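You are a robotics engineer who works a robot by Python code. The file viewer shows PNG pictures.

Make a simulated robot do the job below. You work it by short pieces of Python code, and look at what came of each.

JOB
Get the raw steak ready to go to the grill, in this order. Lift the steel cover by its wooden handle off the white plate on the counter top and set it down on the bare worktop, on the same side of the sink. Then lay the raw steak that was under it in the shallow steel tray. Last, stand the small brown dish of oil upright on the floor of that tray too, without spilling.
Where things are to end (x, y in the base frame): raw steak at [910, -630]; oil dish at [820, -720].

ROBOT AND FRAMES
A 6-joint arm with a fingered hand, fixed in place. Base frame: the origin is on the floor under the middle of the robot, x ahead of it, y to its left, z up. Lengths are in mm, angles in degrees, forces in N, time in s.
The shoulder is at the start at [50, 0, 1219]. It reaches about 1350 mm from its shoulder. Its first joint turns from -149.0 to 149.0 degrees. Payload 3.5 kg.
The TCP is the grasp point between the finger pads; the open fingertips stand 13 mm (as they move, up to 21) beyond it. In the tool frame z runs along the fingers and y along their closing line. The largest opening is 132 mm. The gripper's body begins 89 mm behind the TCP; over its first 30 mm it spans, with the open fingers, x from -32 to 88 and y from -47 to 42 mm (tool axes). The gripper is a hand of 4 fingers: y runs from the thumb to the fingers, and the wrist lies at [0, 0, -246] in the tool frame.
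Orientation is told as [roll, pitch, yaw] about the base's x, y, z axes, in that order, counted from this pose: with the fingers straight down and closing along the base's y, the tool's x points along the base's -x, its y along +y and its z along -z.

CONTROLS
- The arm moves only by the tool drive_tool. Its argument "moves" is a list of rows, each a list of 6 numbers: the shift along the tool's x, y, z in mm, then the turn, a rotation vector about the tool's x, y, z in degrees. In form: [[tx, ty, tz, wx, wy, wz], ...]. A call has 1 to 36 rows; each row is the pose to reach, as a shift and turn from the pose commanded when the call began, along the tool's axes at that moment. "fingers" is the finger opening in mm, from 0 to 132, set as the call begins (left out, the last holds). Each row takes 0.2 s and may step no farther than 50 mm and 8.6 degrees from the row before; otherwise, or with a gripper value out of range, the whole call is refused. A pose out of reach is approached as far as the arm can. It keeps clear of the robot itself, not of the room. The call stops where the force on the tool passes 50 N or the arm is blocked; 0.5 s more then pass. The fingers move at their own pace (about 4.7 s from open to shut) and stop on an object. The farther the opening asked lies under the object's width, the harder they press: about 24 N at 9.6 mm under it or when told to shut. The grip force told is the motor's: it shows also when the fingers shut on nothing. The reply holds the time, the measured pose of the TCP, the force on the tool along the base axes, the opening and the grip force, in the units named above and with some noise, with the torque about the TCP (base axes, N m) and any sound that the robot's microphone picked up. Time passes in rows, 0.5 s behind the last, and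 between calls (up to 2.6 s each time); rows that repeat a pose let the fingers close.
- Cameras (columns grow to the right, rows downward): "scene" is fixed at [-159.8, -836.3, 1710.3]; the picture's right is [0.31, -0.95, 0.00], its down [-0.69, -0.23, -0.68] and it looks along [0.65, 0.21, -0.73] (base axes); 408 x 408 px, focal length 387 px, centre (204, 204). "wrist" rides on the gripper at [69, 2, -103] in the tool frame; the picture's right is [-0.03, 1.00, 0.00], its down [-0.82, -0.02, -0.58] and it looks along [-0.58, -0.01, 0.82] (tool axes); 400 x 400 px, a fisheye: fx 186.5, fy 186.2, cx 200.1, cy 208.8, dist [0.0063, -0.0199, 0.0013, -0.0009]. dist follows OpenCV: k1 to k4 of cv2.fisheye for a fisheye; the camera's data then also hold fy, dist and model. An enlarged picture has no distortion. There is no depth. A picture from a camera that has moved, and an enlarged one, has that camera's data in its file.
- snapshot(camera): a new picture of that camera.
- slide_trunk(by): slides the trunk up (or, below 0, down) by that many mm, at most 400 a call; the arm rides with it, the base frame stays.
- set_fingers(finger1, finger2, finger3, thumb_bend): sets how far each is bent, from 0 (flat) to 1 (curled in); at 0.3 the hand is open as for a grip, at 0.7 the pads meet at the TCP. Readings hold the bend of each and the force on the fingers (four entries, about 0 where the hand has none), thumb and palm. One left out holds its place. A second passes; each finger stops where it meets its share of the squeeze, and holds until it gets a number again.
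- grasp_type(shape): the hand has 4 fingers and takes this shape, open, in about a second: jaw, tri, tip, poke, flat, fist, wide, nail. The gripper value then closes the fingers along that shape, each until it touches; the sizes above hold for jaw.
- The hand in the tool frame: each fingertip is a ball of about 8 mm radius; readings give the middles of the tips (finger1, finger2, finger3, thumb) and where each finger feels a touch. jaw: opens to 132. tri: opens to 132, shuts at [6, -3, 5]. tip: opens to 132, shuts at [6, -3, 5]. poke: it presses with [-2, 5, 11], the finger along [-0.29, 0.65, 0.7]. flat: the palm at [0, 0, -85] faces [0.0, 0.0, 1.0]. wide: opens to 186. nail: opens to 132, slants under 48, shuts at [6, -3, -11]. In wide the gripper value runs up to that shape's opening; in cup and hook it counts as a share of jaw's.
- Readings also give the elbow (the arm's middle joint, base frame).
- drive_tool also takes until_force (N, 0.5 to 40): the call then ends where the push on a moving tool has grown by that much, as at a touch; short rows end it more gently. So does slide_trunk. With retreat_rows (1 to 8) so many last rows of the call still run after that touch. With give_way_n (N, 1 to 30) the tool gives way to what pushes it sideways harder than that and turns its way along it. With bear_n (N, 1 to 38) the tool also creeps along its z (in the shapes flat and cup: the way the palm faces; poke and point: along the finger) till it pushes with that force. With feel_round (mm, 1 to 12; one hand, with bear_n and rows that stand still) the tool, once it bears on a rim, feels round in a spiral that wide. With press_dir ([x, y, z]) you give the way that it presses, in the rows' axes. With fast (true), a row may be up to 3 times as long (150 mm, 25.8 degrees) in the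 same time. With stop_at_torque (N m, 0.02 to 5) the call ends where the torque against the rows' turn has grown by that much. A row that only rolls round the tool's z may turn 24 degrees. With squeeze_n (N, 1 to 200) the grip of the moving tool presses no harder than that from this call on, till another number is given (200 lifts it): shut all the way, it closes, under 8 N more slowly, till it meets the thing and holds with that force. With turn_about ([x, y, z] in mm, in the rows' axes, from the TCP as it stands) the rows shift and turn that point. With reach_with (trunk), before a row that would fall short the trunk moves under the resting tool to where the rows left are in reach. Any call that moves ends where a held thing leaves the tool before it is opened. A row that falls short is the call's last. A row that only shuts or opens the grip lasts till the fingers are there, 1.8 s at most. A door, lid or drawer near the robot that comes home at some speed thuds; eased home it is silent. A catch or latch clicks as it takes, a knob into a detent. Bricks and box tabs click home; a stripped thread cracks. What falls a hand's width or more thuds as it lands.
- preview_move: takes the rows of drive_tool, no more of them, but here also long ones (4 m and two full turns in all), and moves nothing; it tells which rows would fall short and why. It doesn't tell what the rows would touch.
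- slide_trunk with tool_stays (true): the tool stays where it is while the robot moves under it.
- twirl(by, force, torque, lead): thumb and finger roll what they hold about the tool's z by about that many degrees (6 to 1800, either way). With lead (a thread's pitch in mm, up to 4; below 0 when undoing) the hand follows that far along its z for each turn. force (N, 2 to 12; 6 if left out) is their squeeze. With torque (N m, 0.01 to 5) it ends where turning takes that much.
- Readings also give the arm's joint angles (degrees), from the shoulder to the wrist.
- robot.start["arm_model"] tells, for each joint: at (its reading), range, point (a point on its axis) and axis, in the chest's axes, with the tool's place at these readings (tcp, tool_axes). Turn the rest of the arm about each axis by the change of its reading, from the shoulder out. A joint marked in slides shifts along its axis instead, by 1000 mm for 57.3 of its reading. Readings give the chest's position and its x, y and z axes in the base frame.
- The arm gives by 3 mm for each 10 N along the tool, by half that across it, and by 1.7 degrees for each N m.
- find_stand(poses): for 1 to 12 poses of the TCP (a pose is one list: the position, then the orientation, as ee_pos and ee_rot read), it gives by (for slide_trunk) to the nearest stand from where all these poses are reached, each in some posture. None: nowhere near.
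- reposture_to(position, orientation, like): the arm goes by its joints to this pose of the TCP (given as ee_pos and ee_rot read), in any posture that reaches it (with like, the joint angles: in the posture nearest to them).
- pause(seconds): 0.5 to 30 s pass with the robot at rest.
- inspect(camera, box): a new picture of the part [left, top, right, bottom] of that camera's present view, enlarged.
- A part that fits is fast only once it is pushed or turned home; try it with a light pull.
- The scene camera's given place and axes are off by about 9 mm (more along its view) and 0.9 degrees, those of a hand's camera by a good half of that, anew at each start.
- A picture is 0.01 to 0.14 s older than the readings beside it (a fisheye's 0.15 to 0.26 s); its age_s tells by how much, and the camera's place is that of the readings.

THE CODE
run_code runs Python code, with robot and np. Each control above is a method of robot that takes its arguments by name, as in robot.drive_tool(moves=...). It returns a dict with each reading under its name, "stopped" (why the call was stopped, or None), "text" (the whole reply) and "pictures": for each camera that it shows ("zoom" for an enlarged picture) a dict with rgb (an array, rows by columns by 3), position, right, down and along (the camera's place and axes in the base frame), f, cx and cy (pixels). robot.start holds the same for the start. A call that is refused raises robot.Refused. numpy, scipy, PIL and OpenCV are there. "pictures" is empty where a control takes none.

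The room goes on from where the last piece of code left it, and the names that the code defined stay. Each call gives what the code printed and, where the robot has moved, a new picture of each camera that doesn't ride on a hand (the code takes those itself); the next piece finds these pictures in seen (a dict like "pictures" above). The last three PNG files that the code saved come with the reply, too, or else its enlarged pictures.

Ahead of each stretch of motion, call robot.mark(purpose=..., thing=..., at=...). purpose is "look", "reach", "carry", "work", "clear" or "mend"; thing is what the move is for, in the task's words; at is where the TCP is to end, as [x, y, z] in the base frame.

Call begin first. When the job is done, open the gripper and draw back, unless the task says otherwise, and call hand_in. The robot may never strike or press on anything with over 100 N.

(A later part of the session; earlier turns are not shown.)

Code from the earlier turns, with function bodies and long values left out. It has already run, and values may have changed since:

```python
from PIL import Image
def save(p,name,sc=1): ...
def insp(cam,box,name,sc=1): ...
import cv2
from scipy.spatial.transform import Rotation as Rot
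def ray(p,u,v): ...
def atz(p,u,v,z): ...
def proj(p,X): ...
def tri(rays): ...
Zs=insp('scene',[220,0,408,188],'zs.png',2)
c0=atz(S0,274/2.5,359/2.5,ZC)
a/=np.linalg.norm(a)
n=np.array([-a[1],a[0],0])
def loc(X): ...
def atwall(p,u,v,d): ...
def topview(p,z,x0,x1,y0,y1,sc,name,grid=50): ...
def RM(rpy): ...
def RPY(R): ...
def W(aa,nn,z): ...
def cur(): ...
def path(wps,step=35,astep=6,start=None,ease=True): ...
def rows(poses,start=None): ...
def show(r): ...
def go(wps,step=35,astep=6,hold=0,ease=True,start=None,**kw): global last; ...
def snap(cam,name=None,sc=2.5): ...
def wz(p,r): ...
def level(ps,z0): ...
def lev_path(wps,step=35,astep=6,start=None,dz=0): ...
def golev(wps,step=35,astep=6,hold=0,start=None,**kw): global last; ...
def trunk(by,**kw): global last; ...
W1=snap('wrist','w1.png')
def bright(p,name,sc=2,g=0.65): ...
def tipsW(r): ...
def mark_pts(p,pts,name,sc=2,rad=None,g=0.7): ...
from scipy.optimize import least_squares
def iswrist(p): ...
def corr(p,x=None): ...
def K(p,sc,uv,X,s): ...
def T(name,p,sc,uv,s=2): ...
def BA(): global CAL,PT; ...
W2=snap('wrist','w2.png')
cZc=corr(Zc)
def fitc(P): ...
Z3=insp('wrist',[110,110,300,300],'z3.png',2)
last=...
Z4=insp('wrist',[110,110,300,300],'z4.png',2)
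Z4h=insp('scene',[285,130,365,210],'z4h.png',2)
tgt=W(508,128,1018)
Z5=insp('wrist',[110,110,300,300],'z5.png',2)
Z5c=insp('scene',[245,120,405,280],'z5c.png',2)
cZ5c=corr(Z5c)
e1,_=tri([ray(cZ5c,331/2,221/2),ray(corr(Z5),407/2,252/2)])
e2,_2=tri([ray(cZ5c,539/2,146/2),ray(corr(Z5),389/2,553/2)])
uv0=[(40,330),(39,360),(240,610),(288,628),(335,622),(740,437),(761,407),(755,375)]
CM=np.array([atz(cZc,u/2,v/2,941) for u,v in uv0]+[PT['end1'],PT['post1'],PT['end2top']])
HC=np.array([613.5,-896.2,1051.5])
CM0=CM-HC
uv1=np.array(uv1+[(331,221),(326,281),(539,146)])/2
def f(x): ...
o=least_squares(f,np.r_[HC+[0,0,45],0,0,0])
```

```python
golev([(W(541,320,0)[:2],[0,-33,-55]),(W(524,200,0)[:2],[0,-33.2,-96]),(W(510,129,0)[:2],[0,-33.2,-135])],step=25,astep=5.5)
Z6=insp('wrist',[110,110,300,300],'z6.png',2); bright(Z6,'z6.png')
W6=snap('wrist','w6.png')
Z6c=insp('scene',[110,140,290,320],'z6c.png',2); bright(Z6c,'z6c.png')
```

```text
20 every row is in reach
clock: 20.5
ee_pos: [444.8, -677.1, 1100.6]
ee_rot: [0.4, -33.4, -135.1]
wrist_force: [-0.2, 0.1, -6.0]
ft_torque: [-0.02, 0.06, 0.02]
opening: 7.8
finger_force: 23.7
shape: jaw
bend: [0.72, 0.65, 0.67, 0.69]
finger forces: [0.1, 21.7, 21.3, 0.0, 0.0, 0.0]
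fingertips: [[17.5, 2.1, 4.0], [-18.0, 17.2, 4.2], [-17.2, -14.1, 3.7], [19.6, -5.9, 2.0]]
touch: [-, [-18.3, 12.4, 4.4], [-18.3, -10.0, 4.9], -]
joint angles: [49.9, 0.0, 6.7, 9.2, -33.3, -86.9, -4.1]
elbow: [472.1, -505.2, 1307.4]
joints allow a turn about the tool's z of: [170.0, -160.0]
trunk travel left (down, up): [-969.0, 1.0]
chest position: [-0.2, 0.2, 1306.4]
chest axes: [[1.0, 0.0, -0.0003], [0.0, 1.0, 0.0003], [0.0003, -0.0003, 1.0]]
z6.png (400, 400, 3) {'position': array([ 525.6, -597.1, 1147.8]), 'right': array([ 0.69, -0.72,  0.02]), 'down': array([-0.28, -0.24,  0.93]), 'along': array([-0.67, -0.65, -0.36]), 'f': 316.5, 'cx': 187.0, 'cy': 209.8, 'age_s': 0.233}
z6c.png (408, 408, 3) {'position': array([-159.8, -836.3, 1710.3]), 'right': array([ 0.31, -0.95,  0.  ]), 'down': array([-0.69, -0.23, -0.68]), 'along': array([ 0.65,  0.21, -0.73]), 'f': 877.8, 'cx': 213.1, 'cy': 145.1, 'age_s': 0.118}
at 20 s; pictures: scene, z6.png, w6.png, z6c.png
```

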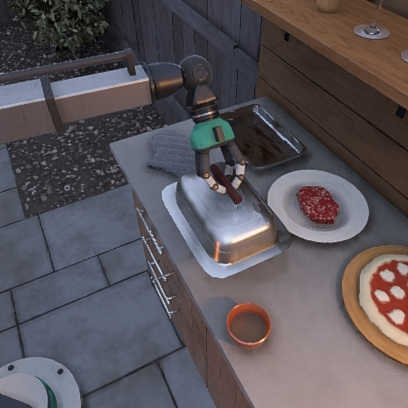

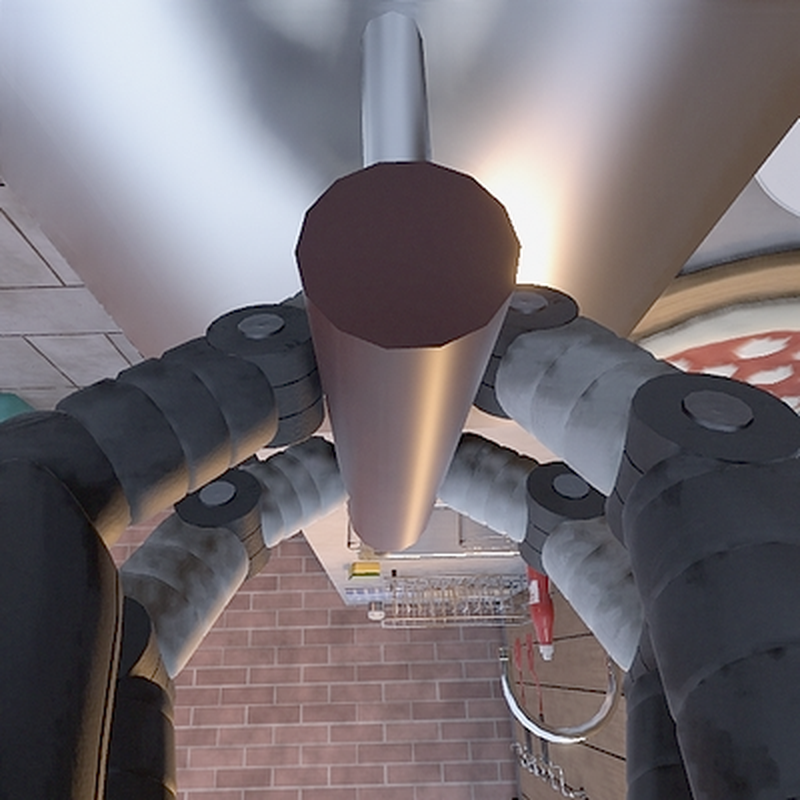

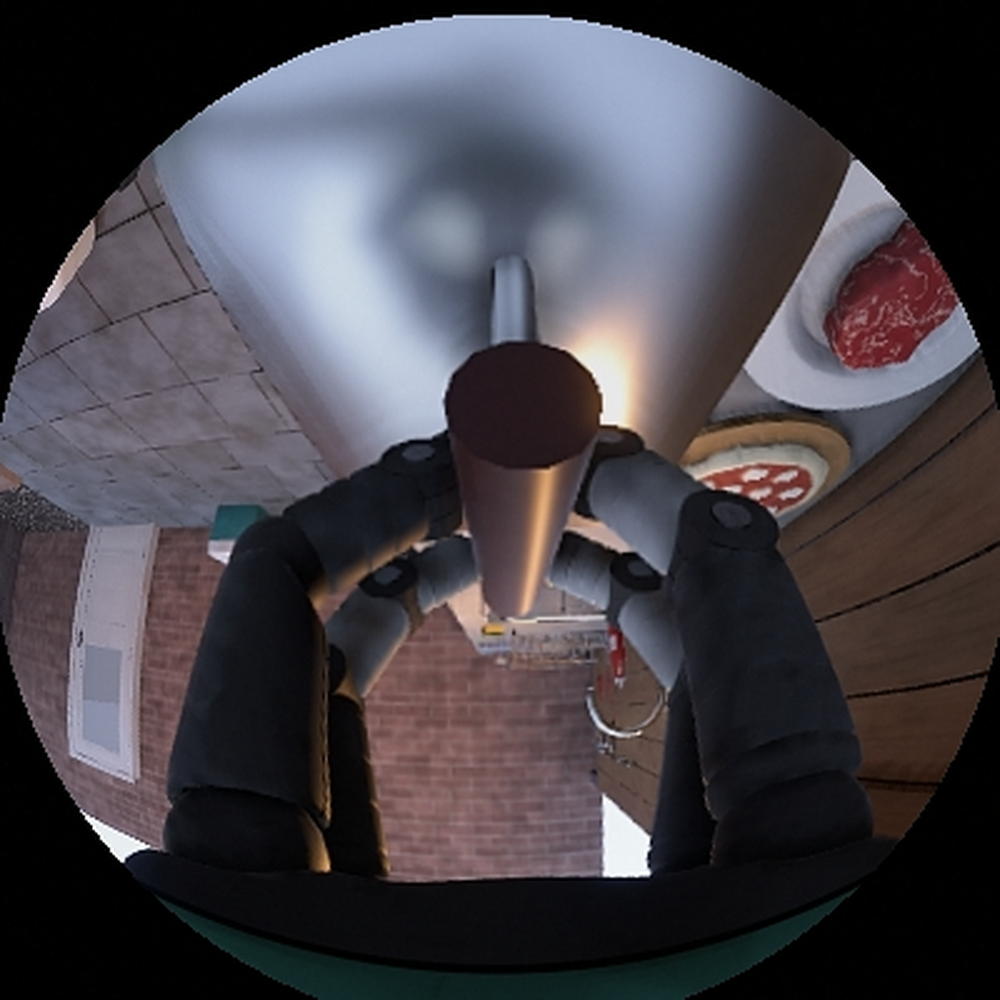

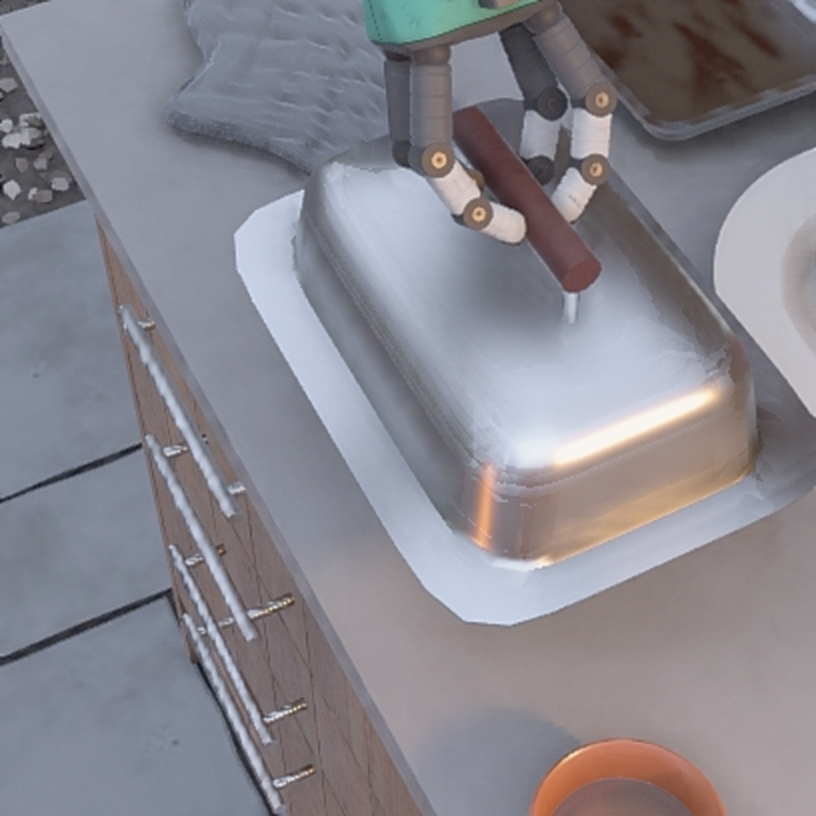

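```python
cZ6c=corr(Z6c)
for uv in [(300,191),(252,212),(234,237),(238,272),(425,588),(467,622),(512,626),(775,512),(812,490)]: print(loc(atz(cZ6c,uv[0]/2,uv[1]/2,999)))
Zst=insp('scene',[262,152,372,262],'zst.png',2); bright(Zst,'zst.png',g=0.8)
Zst2=insp('scene',[285,172,353,240],'zst2.png',2); bright(Zst2,'zst2.png',g=0.7)
topview(corr(W6),940,480,760,-1040,-760,3,'t6.png',20)
```

```text
[351.85  74.4  999.  ]
[354.95  42.6  999.  ]
[368.94  25.48 999.  ]
[395.47  16.78 999.  ]
[629.65  14.97 999.  ]
[655.56  23.94 999.  ]
[667.21  41.66 999.  ]
[669.77 188.44 999.  ]
[667.14 212.47 999.  ]
zst.png (408, 408, 3) {'position': array([-159.8, -836.3, 1710.3]), 'right': array([ 0.31, -0.95,  0.  ]), 'down': array([-0.69, -0.23, -0.68]), 'along': array([ 0.65,  0.21, -0.73]), 'f': 1436.5, 'cx': -215.1, 'cy': 192.9, 'age_s': 0.118}
zst2.png (408, 408, 3) {'position': array([-159.8, -836.3, 1710.3]), 'right': array([ 0.31, -0.95,  0.  ]), 'down': array([-0.69, -0.23, -0.68]), 'along': array([ 0.65,  0.21, -0.73]), 'f': 2323.7, 'cx': -486.0, 'cy': 192.0, 'age_s': 0.118}
at 20 s; pictures: zst.png, zst2.png, t6.png
```

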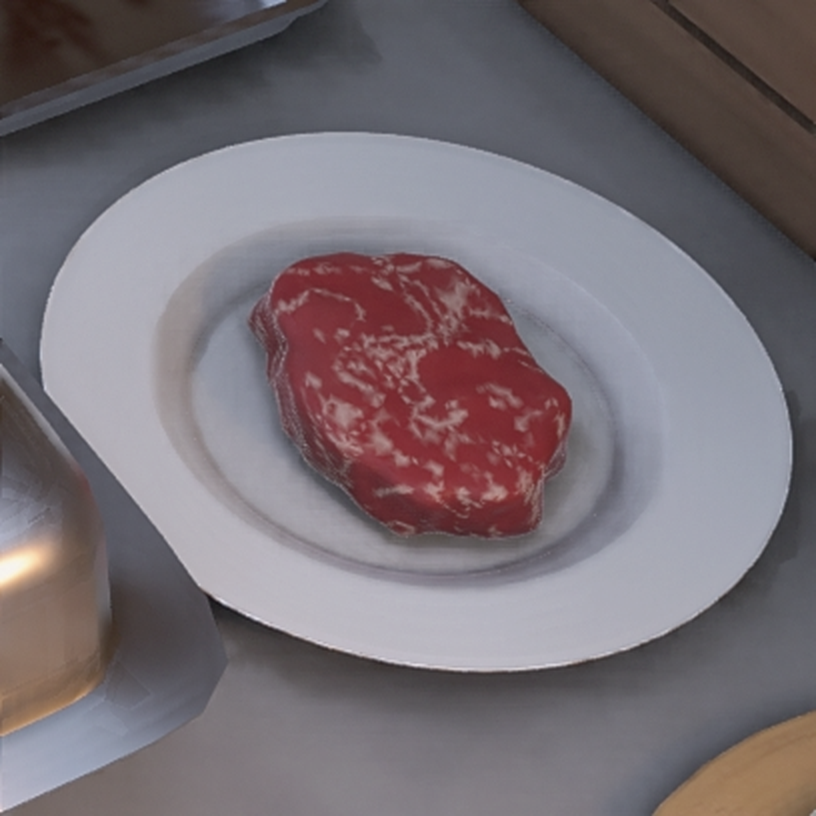

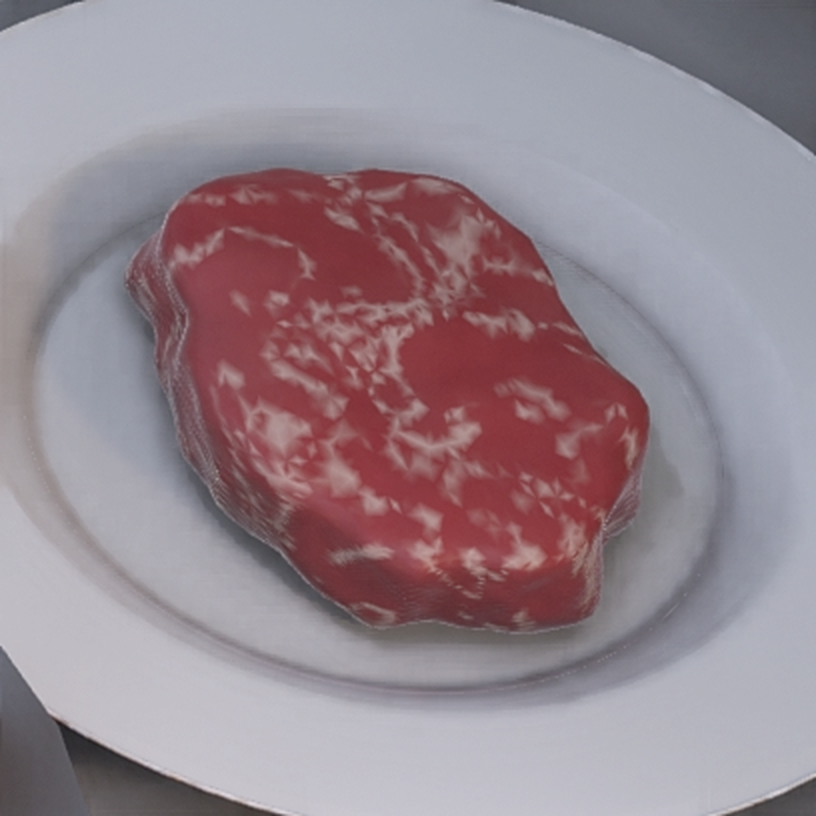

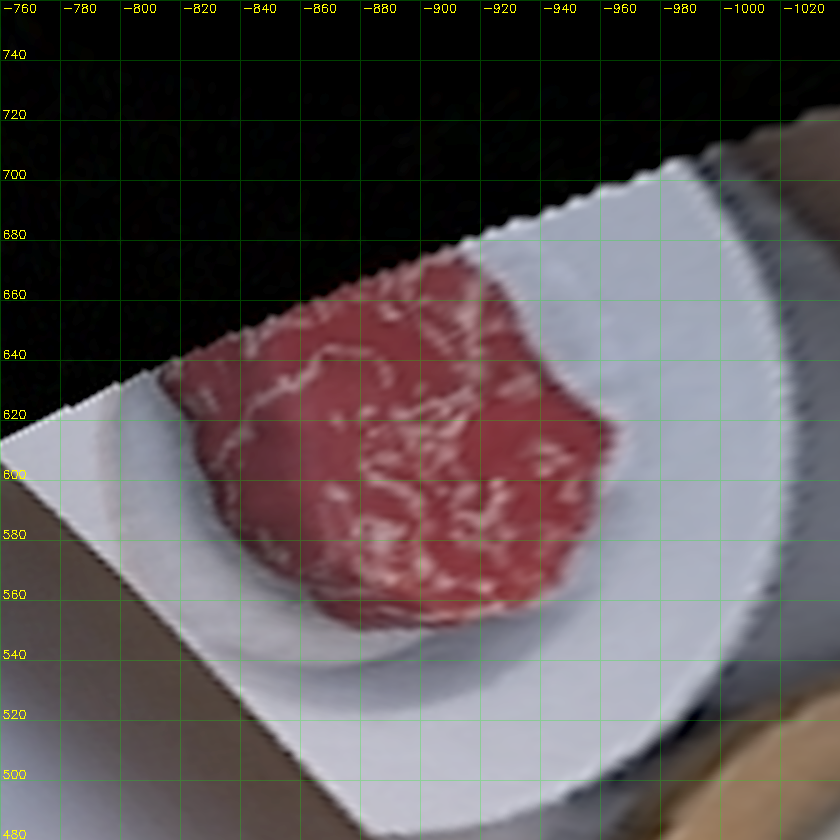

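```python
trunk(-70)
trunk(-25,until_force=4)
Z7c=insp('scene',[130,150,310,330],'z7c.png',2); bright(Z7c,'z7c.png',g=0.8)
Z7=insp('wrist',[110,110,300,300],'z7.png',2); bright(Z7,'z7.png')
```

```text
clock: 21.8
ee_pos: [443.1, -676.8, 1029.2]
ee_rot: [0.5, -33.3, -135.0]
wrist_force: [0.0, 0.9, -5.7]
ft_torque: [-0.02, 0.02, 0.0]
opening: 7.8
finger_force: 23.9
shape: jaw
bend: [0.72, 0.65, 0.67, 0.69]
finger forces: [0.0, 21.6, 21.2, 0.1, 0.0, 0.1]
fingertips: [[17.5, 2.1, 4.0], [-18.0, 17.2, 4.2], [-17.2, -14.1, 3.7], [19.6, -5.9, 2.0]]
touch: [-, [-18.0, 11.8, 4.6], [-17.3, -9.8, 5.7], -]
joint angles: [50.0, 0.0, 6.7, 9.2, -33.2, -86.9, -4.2]
elbow: [474.8, -506.5, 1237.5]
trunk travel left (down, up): [-899.0, 71.0]
chest position: [0.5, 0.5, 1235.7]
chest axes: [[1.0, 0.0, -0.0001], [0.0, 1.0, 0.0003], [0.0001, -0.0003, 1.0]]
clock: 23.5
ee_pos: [443.4, -678.5, 1017.6]
ee_rot: [0.4, -33.5, -134.9]
wrist_force: [0.1, 0.4, -4.7]
ft_torque: [-0.01, 0.05, 0.0]
opening: 7.9
finger_force: 24.1
shape: jaw
bend: [0.72, 0.65, 0.67, 0.69]
finger forces: [0.1, 23.2, 22.5, 0.1, 0.0, 0.0]
fingertips: [[17.5, 2.1, 4.0], [-18.0, 17.2, 4.2], [-17.2, -14.1, 3.7], [18.8, -4.9, 3.0]]
touch: [-, [-17.9, 12.0, 5.3], [-17.1, -10.0, 4.6], -]
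joint angles: [50.0, 0.0, 6.7, 9.2, -33.3, -86.9, -4.2]
elbow: [472.7, -502.2, 1224.5]
trunk travel left (down, up): [-887.0, 83.0]
chest position: [-0.0, 0.2, 1222.8]
chest axes: [[1.0, 0.0, -0.0001], [0.0, 1.0, 0.0002], [0.0001, -0.0002, 1.0]]
stopped: the force on the tool changed by as much as was asked; the commanded pose is now the measured one
z7c.png (408, 408, 3) {'position': array([-159.8, -836.3, 1710.3]), 'right': array([ 0.31, -0.95,  0.  ]), 'down': array([-0.69, -0.23, -0.68]), 'along': array([ 0.65,  0.21, -0.73]), 'f': 877.8, 'cx': 167.7, 'cy': 122.4, 'age_s': 0.112}
z7.png (400, 400, 3) {'position': array([ 526. , -597.4, 1065.6]), 'right': array([ 0.69, -0.72,  0.02]), 'down': array([-0.27, -0.24,  0.93]), 'along': array([-0.67, -0.65, -0.36]), 'f': 316.5, 'cx': 187.0, 'cy': 209.8, 'age_s': 0.226}
at 24 s; pictures: scene, z7c.png, z7.png
```

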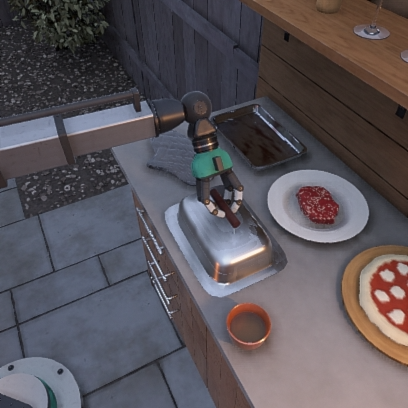

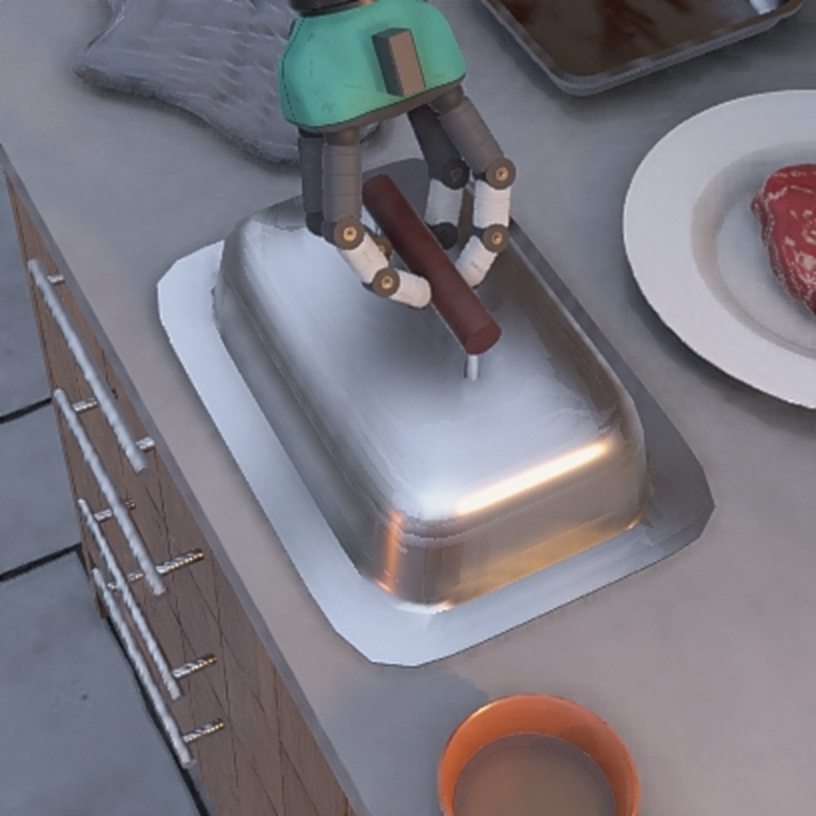

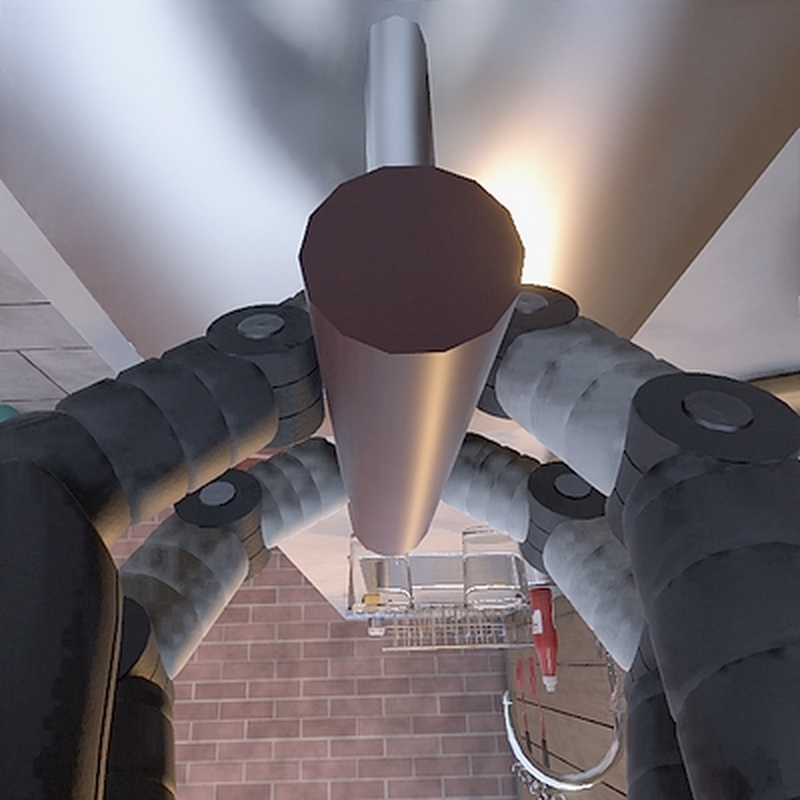

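```python
from scipy.ndimage import gaussian_filter
def rect(p,z,x0,x1,y0,y1,sc):
    xs=np.arange(x1,x0,-1/sc); ys=np.arange(y1,y0,-1/sc)
    X,Y=np.meshgrid(xs,ys,indexing='ij')
    uv=proj(p,np.stack([X,Y,np.full_like(X,z)],-1)).astype(np.float32)
    return cv2.remap(np.ascontiguousarray(p['rgb']).astype(np.uint8),uv[...,0]-0.5,uv[...,1]-0.5,cv2.INTER_CUBIC)
def hp(im): 
    g=im[...,1].astype(np.float32); return gaussian_filter(g,1.5)-gaussian_filter(g,10)
def sweep(p,q,c,h,zs,m=8):
    for z in zs:
        A=hp(rect(p,z,c[0]-h,c[0]+h,c[1]-h,c[1]+h,2));B=hp(rect(q,z,c[0]-h-m,c[0]+h+m,c[1]-h-m,c[1]+h+m,2))
        r=cv2.matchTemplate(B,A,cv2.TM_CCOEFF_NORMED);i=np.unravel_index(r.argmax(),r.shape)
        print(z,round(float(r.max()),2),(np.array(i)-2*m)/2)
sweep(corr(Zst2),corr(W6),(610,-900),28,range(936,958,3))
topview(corr(Zst),946,480,760,-1040,-760,3,'t7.png',20)
topview(corr(Zst),920,480,760,-1040,-760,3,'t8.png',20)
cZst=corr(Zst)
for z in (916,920,924): print('well floor',z,fitc([atz(cZst,u/2,v/2,z) for u,v in [(192,390),(215,322),(250,292),(215,462),(290,533),(420,574),(520,565),(590,515),(613,450),(590,380),(530,315)]]))
for z in (930,934,938): print('well top',z,fitc([atz(cZst,u/2,v/2,z) for u,v in [(153,360),(180,285),(260,230),(370,215),(560,270),(640,350),(664,440),(630,530),(175,450)]]))
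for z in (938,941,944): print('rim',z,fitc([atz(cZst,u/2,v/2,z) for u,v in [(40,350),(90,225),(200,155),(340,131),(560,178),(720,290),(792,450),(720,597),(500,670),(300,640)]]))
```

```text
936 0.21 [-5.   0.5]
939 0.2 [-7.  -3.5]
942 0.54 [4.5 8. ]
945 0.71 [3.  5.5]
948 0.66 [1.5 1.5]
951 0.61 [-0.5 -3. ]
954 0.55 [-2.5 -7.5]
957 0.21 [-3. -8.]
well floor 916 (array([ 618.24, -896.51]), np.float64(77.40031362148738))
well floor 920 (array([ 614.31, -896.2 ]), np.float64(77.0101554331598))
well floor 924 (array([ 610.37, -895.89]), np.float64(76.61999724482955))
well top 930 (array([ 616.81, -896.06]), np.float64(93.34144368417805))
well top 934 (array([ 612.82, -895.75]), np.float64(92.86247947648047))
well top 938 (array([ 608.82, -895.43]), np.float64(92.38351526877692))
rim 938 (array([ 614.59, -895.33]), np.float64(134.26507390775276))
rim 941 (array([ 611.57, -895.1 ]), np.float64(133.74299890963476))
rim 944 (array([ 608.55, -894.86]), np.float64(133.2209239115166))
at 24 s; pictures: t7.png, t8.png
```

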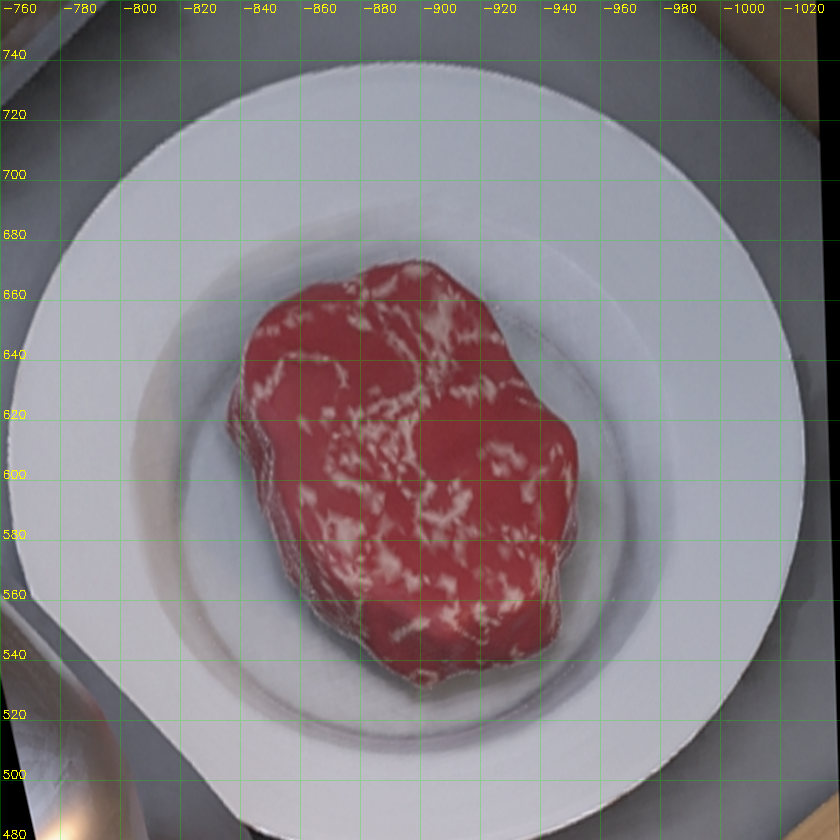

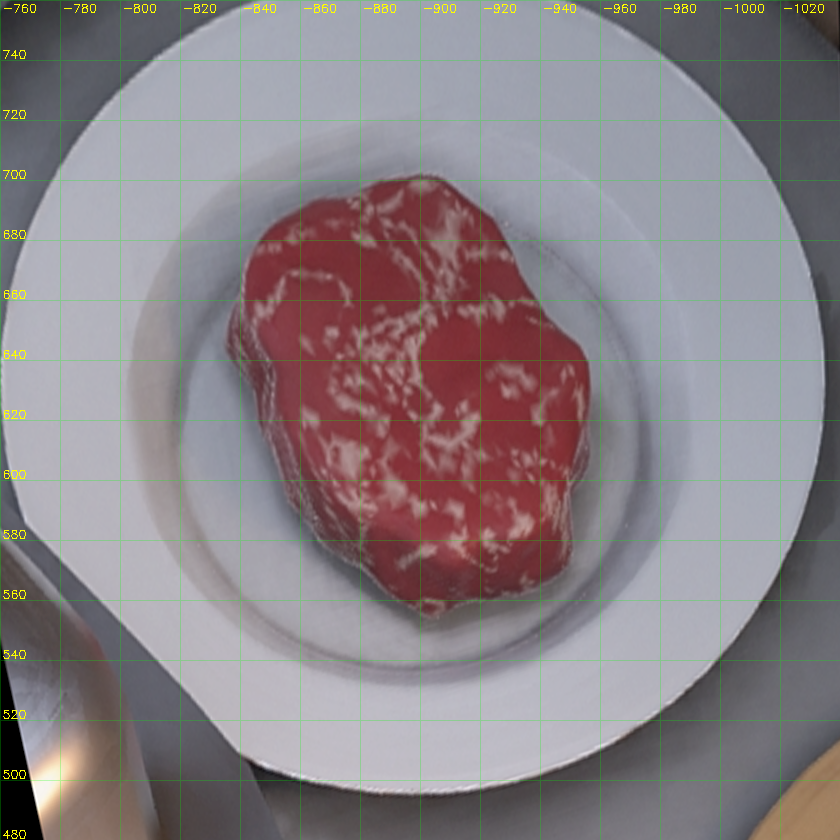

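```python
cZs=corr(Zs)
for uv in((640,0),(816,80)): print('shelf back',loc(atwall(cZs,uv[0]/2,uv[1]/2,603)))
zs=atwall(cZs,816/2,80/2,603)[2]
for uv in((130,0),(816,410)): print('shelf front top',loc(atz(cZs,uv[0]/2,uv[1]/2,zs)))
df=loc(atz(cZs,816/2,410/2,zs))[1]
print('front bottom',loc(atwall(cZs,816/2,475/2,df)))
def ata(p,u,v,aa):
    o,r=ray(p,u,v); t=(aa-(o-c0)@a)/(r@a); return o+r*t
def crop(p,box,sc,g=0.5):
    im=np.clip((np.asarray(p['rgb'])/255.)**g*255,0,255).astype(np.uint8)[box[1]:box[3],box[0]:box[2]]
    return cv2.resize(im,None,fx=sc,fy=sc,interpolation=cv2.INTER_CUBIC)
Image.fromarray(np.vstack([np.hstack([crop(W2,(0,255,60,315),8),crop(W2,(340,245,400,305),8)]),np.hstack([crop(W2,(176,292,236,352),8),crop(W1,(230,300,290,360),8)])])).save('br.png')
Zb=insp('scene',[368,88,408,128],'zb.png',2); bright(Zb,'zb.png',g=0.45)
```

```text
shelf back [ 346.04  603.   1360.55]
shelf back [ 470.74  603.   1360.85]
shelf front top [ 211.84  357.29 1360.85]
shelf front top [ 694.61  365.54 1360.85]
front bottom [ 705.46  365.54 1338.36]
zb.png (408, 408, 3) {'position': array([-159.8, -836.3, 1710.3]), 'right': array([ 0.31, -0.95,  0.  ]), 'down': array([-0.69, -0.23, -0.68]), 'along': array([ 0.65,  0.21, -0.73]), 'f': 3950.3, 'cx': -1672.8, 'cy': 1183.2, 'age_s': 0.112}
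at 24 s; pictures: br.png, zb.png
```

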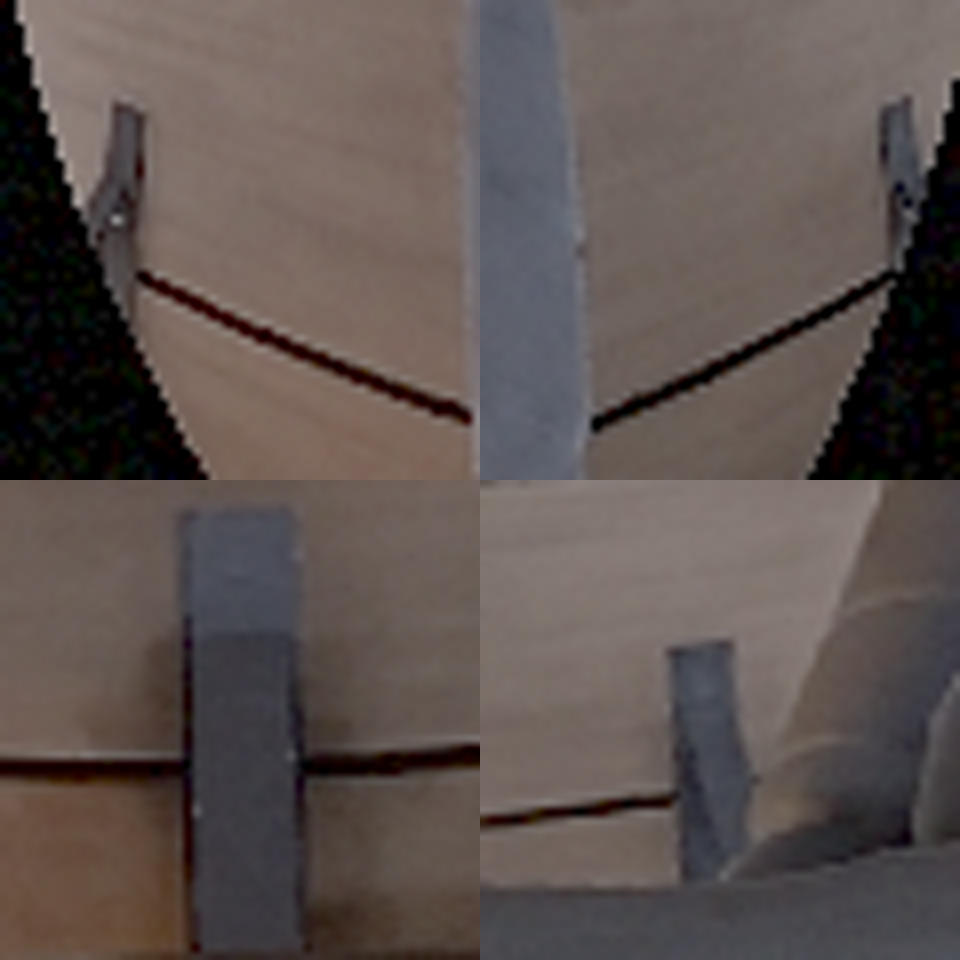

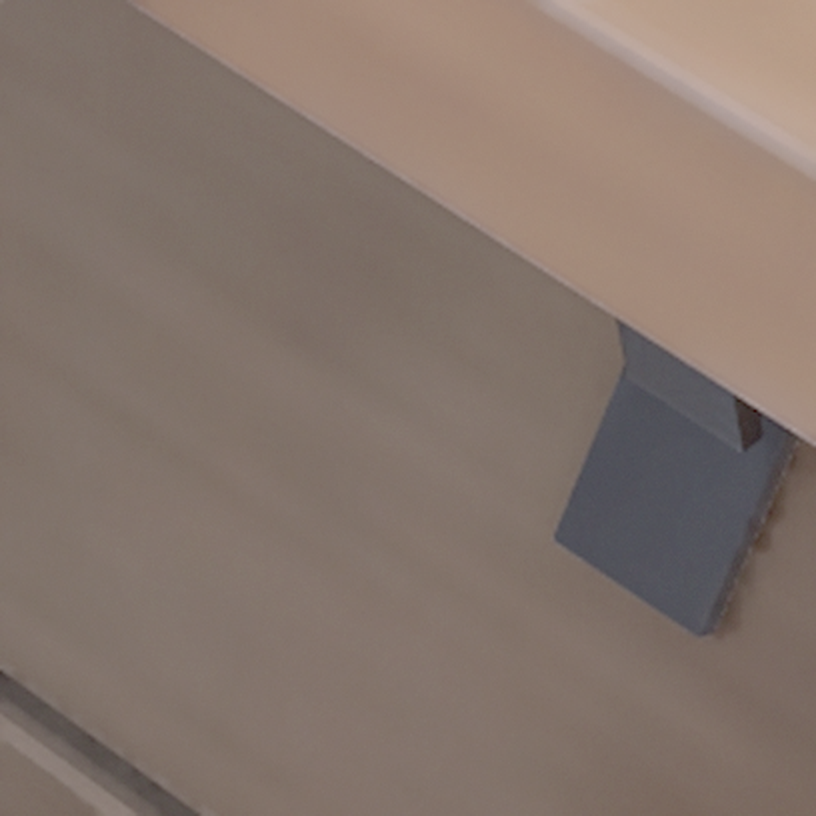

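```python
robot.mark(purpose='clear',thing='steel cover',at=[443,-678,1071])
last=robot.drive_tool(moves=[[0,0,0,0,0,0]],fingers=48); show(last)
trunk(53)
assert abs(last['wrist_force'][2])<2.5 and last['stopped'] is None
robot.mark(purpose='reach',thing='raw steak',at=[612,-895,936])
golev([(W(521,220,0)[:2],[0,-31,-138]),(W(538,335,0)[:2],[0,-12,-147]),([612,-895],[0,0,-153])],step=32,astep=5.5,fingers=120)
W8=snap('wrist','w8.png'); P8=dict(last)
topview(corr(W8),947,480,760,-1040,-760,3,'t8.png',20)
sweep(corr(Zst2),corr(W8),(610,-900),28,range(938,958,2))
```

```text
clock: 25.3
ee_pos: [444.3, -678.2, 1017.2]
ee_rot: [0.5, -33.3, -135.0]
wrist_force: [-0.5, -1.2, -1.2]
mean force: [-0.04, -0.08, -1.03]
ft_torque: [0.01, 0.01, 0.01]
opening: 48.3
finger_force: 0.1
shape: jaw
bend: [0.55, 0.55, 0.55, 0.56]
finger forces: [0.0, 0.1, 0.1, 0.1, 0.0, 0.0]
fingertips: [[17.2, 32.5, 5.0], [-18.3, 32.0, 4.3], [-17.9, -32.6, 5.4], [19.0, -31.4, 4.6]]
joint angles: [50.0, 0.0, 6.7, 9.2, -33.2, -86.9, -4.2]
elbow: [472.6, -506.4, 1219.5]
joints allow a turn about the tool's z of: [170.0, -160.0]
trunk travel left (down, up): [-887.0, 83.0]
chest position: [0.6, 0.8, 1222.3]
chest axes: [[1.0, 0.0, 0.0], [0.0, 1.0, 0.0], [0.0, 0.0, 1.0]]
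clock: 26.5
ee_pos: [443.8, -676.9, 1070.2]
ee_rot: [0.5, -33.7, -134.9]
wrist_force: [-0.2, 0.3, 0.2]
ft_torque: [-0.01, 0.0, 0.0]
opening: 48.3
finger_force: 0.0
shape: jaw
bend: [0.55, 0.55, 0.55, 0.56]
finger forces: [0.0, 0.1, 0.0, 0.0, 0.0, 0.0]
fingertips: [[17.2, 32.5, 5.0], [-18.3, 32.0, 4.3], [-17.9, -32.6, 5.4], [19.0, -31.4, 4.6]]
joint angles: [49.9, 0.0, 6.8, 9.2, -33.5, -86.9, -4.1]
elbow: [472.4, -503.6, 1274.0]
trunk travel left (down, up): [-940.0, 30.0]
chest position: [-0.7, -0.2, 1274.8]
chest axes: [[1.0, 0.0, 0.0], [0.0, 1.0, 0.0], [0.0, 0.0, 1.0]]
12 every row is in reach
clock: 29.3
ee_pos: [611.6, -896.4, 1029.0]
ee_rot: [-0.2, -0.1, -152.9]
wrist_force: [0.2, 0.3, 0.3]
ft_torque: [-0.01, 0.0, 0.0]
opening: 119.7
finger_force: 0.0
shape: jaw
bend: [0.34, 0.34, 0.34, 0.34]
finger forces: [0.1, 0.0, 0.0, 0.1, 0.1, 0.0]
fingertips: [[17.9, 66.9, 5.4], [-18.2, 67.7, 6.7], [-17.7, -68.4, 4.8], [19.8, -68.3, 4.5]]
joint angles: [57.9, 0.0, 15.4, 17.7, -0.1, -90.3, 5.1]
elbow: [557.7, -814.4, 1273.6]
joints allow a turn about the tool's z of: [160.0, -170.0]
trunk travel left (down, up): [-940.0, 30.0]
chest position: [-0.4, -0.5, 1275.0]
chest axes: [[1.0, 0.0, -0.0001], [0.0, 1.0, -0.0001], [0.0001, 0.0001, 1.0]]
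938 0.08 [-6.5 -3. ]
940 0.45 [8.  4.5]
942 0.8 [7.5 4.5]
944 0.8 [4.5 4. ]
946 0.8 [1.5 4. ]
948 0.79 [-1.  4.]
950 0.77 [-4.   3.5]
952 0.75 [-6.5  3.5]
954 0.61 [-8.   3.5]
956 0.15 [-8.  3.]
at 29 s; pictures: scene, w8.png, t8.png
```

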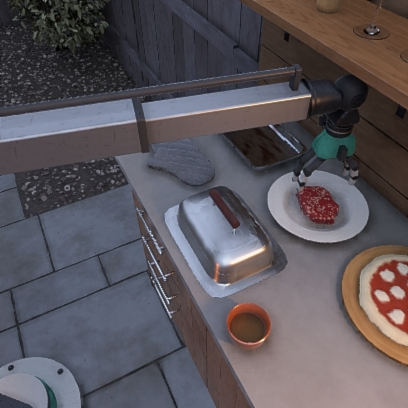

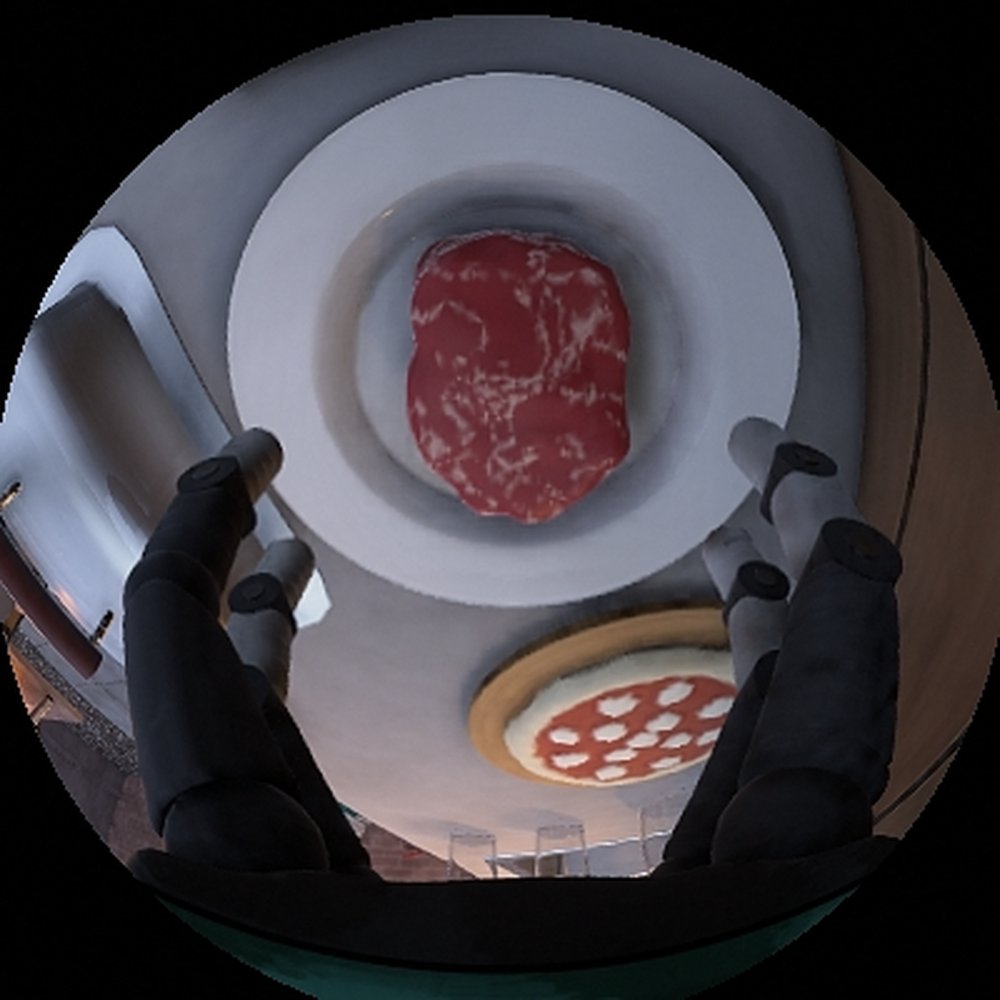

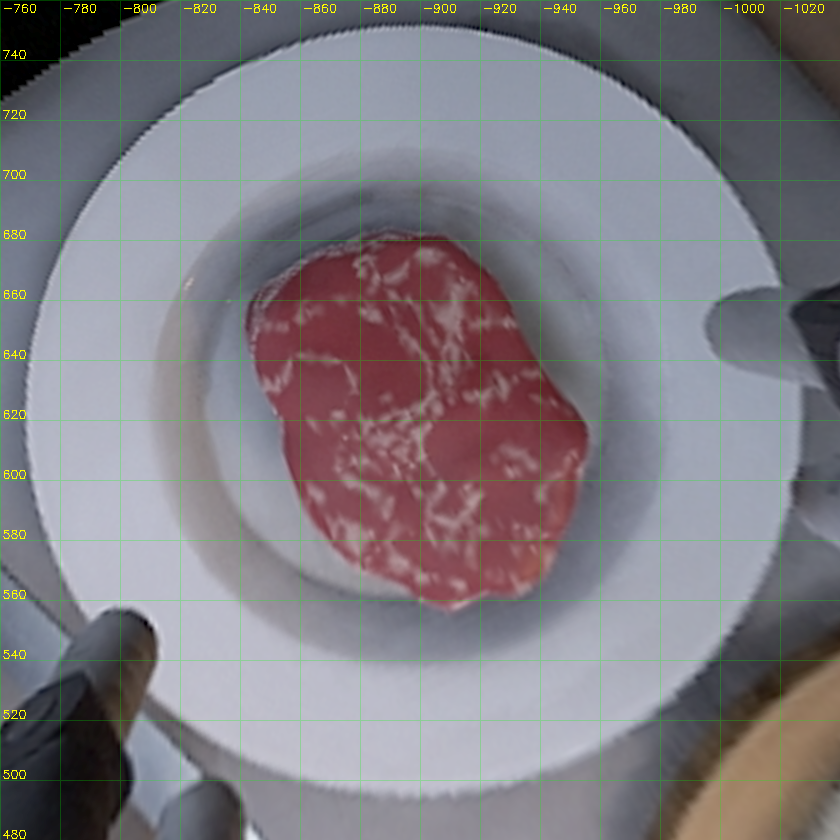

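```python
cW8=corr(W8)
for z in (916,920,924): print('floor',z,fitc([atz(cW8,u/2.5,v/2.5,z) for u,v in [(357,350),(368,290),(368,410),(400,463),(440,493),(680,350),(668,418),(668,290)]]))
trunk(-92.5)
W9=snap('wrist','w9.png')
print(last['wrist_force'])
if last['stopped'] is None and last['wrist_force'][2]<3:
    last=robot.drive_tool(moves=[[0,0,0,0,0,0]],fingers=60,squeeze_n=15); show(last)
W10=snap('wrist','w10.png')
Z10=insp('scene',[275,150,365,240],'z10.png',2); bright(Z10,'z10.png',g=0.7)
```

```text
floor 916 (array([ 620.28, -901.15]), np.float64(79.37222824612779))
floor 920 (array([ 621.29, -900.47]), np.float64(77.88496023478824))
floor 924 (array([ 622.3 , -899.79]), np.float64(76.39769222345356))
clock: 30.9
ee_pos: [612.1, -896.2, 937.0]
ee_rot: [-0.1, -0.1, -152.9]
wrist_force: [-0.4, 1.0, 0.6]
ft_torque: [0.05, -0.02, -0.03]
opening: 119.7
finger_force: 0.1
shape: jaw
bend: [0.34, 0.34, 0.34, 0.34]
finger forces: [0.0, 0.0, 0.1, 0.1, 0.1, 0.0]
fingertips: [[17.9, 66.9, 5.4], [-18.2, 67.7, 6.7], [-17.7, -68.4, 4.8], [19.8, -68.3, 4.5]]
joint angles: [57.9, 0.0, 15.4, 17.7, -0.1, -90.2, 5.0]
elbow: [560.0, -812.8, 1184.8]
trunk travel left (down, up): [-848.0, 122.0]
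chest position: [0.4, 0.6, 1182.7]
chest axes: [[1.0, 0.0, 0.0], [0.0, 1.0, 0.0], [0.0, 0.0, 1.0]]
[-0.4, 1.0, 0.6]
clock: 32.8
ee_pos: [612.1, -896.2, 936.8]
ee_rot: [-0.2, -0.1, -152.9]
wrist_force: [-1.3, -0.2, -0.1]
mean force: [-0.04, -0.25, 0.01]
ft_torque: [0.05, -0.03, 0.03]
opening: 60.0
finger_force: 11.6
shape: jaw
bend: [0.54, 0.52, 0.53, 0.51]
finger forces: [0.0, 0.0, 0.1, 0.1, 0.0, 0.1]
fingertips: [[18.2, 34.6, 5.7], [-18.0, 38.6, 5.4], [-17.7, -36.7, 4.5], [19.3, -39.2, 5.1]]
joint angles: [58.0, 0.0, 15.4, 17.7, 0.0, -90.3, 5.0]
elbow: [560.0, -812.8, 1184.8]
joints allow a turn about the tool's z of: [160.0, -170.0]
trunk travel left (down, up): [-848.0, 122.0]
chest position: [0.5, 0.3, 1182.7]
chest axes: [[1.0, 0.0, -0.0001], [0.0, 1.0, 0.0001], [0.0001, -0.0001, 1.0]]
z10.png (408, 408, 3) {'position': array([-159.8, -836.3, 1710.3]), 'right': array([ 0.31, -0.95,  0.  ]), 'down': array([-0.69, -0.23, -0.68]), 'along': array([ 0.65,  0.21, -0.73]), 'f': 1755.7, 'cx': -321.9, 'cy': 244.8, 'age_s': 0.11}
at 33 s; pictures: scene, w9.png, w10.png, z10.png
```

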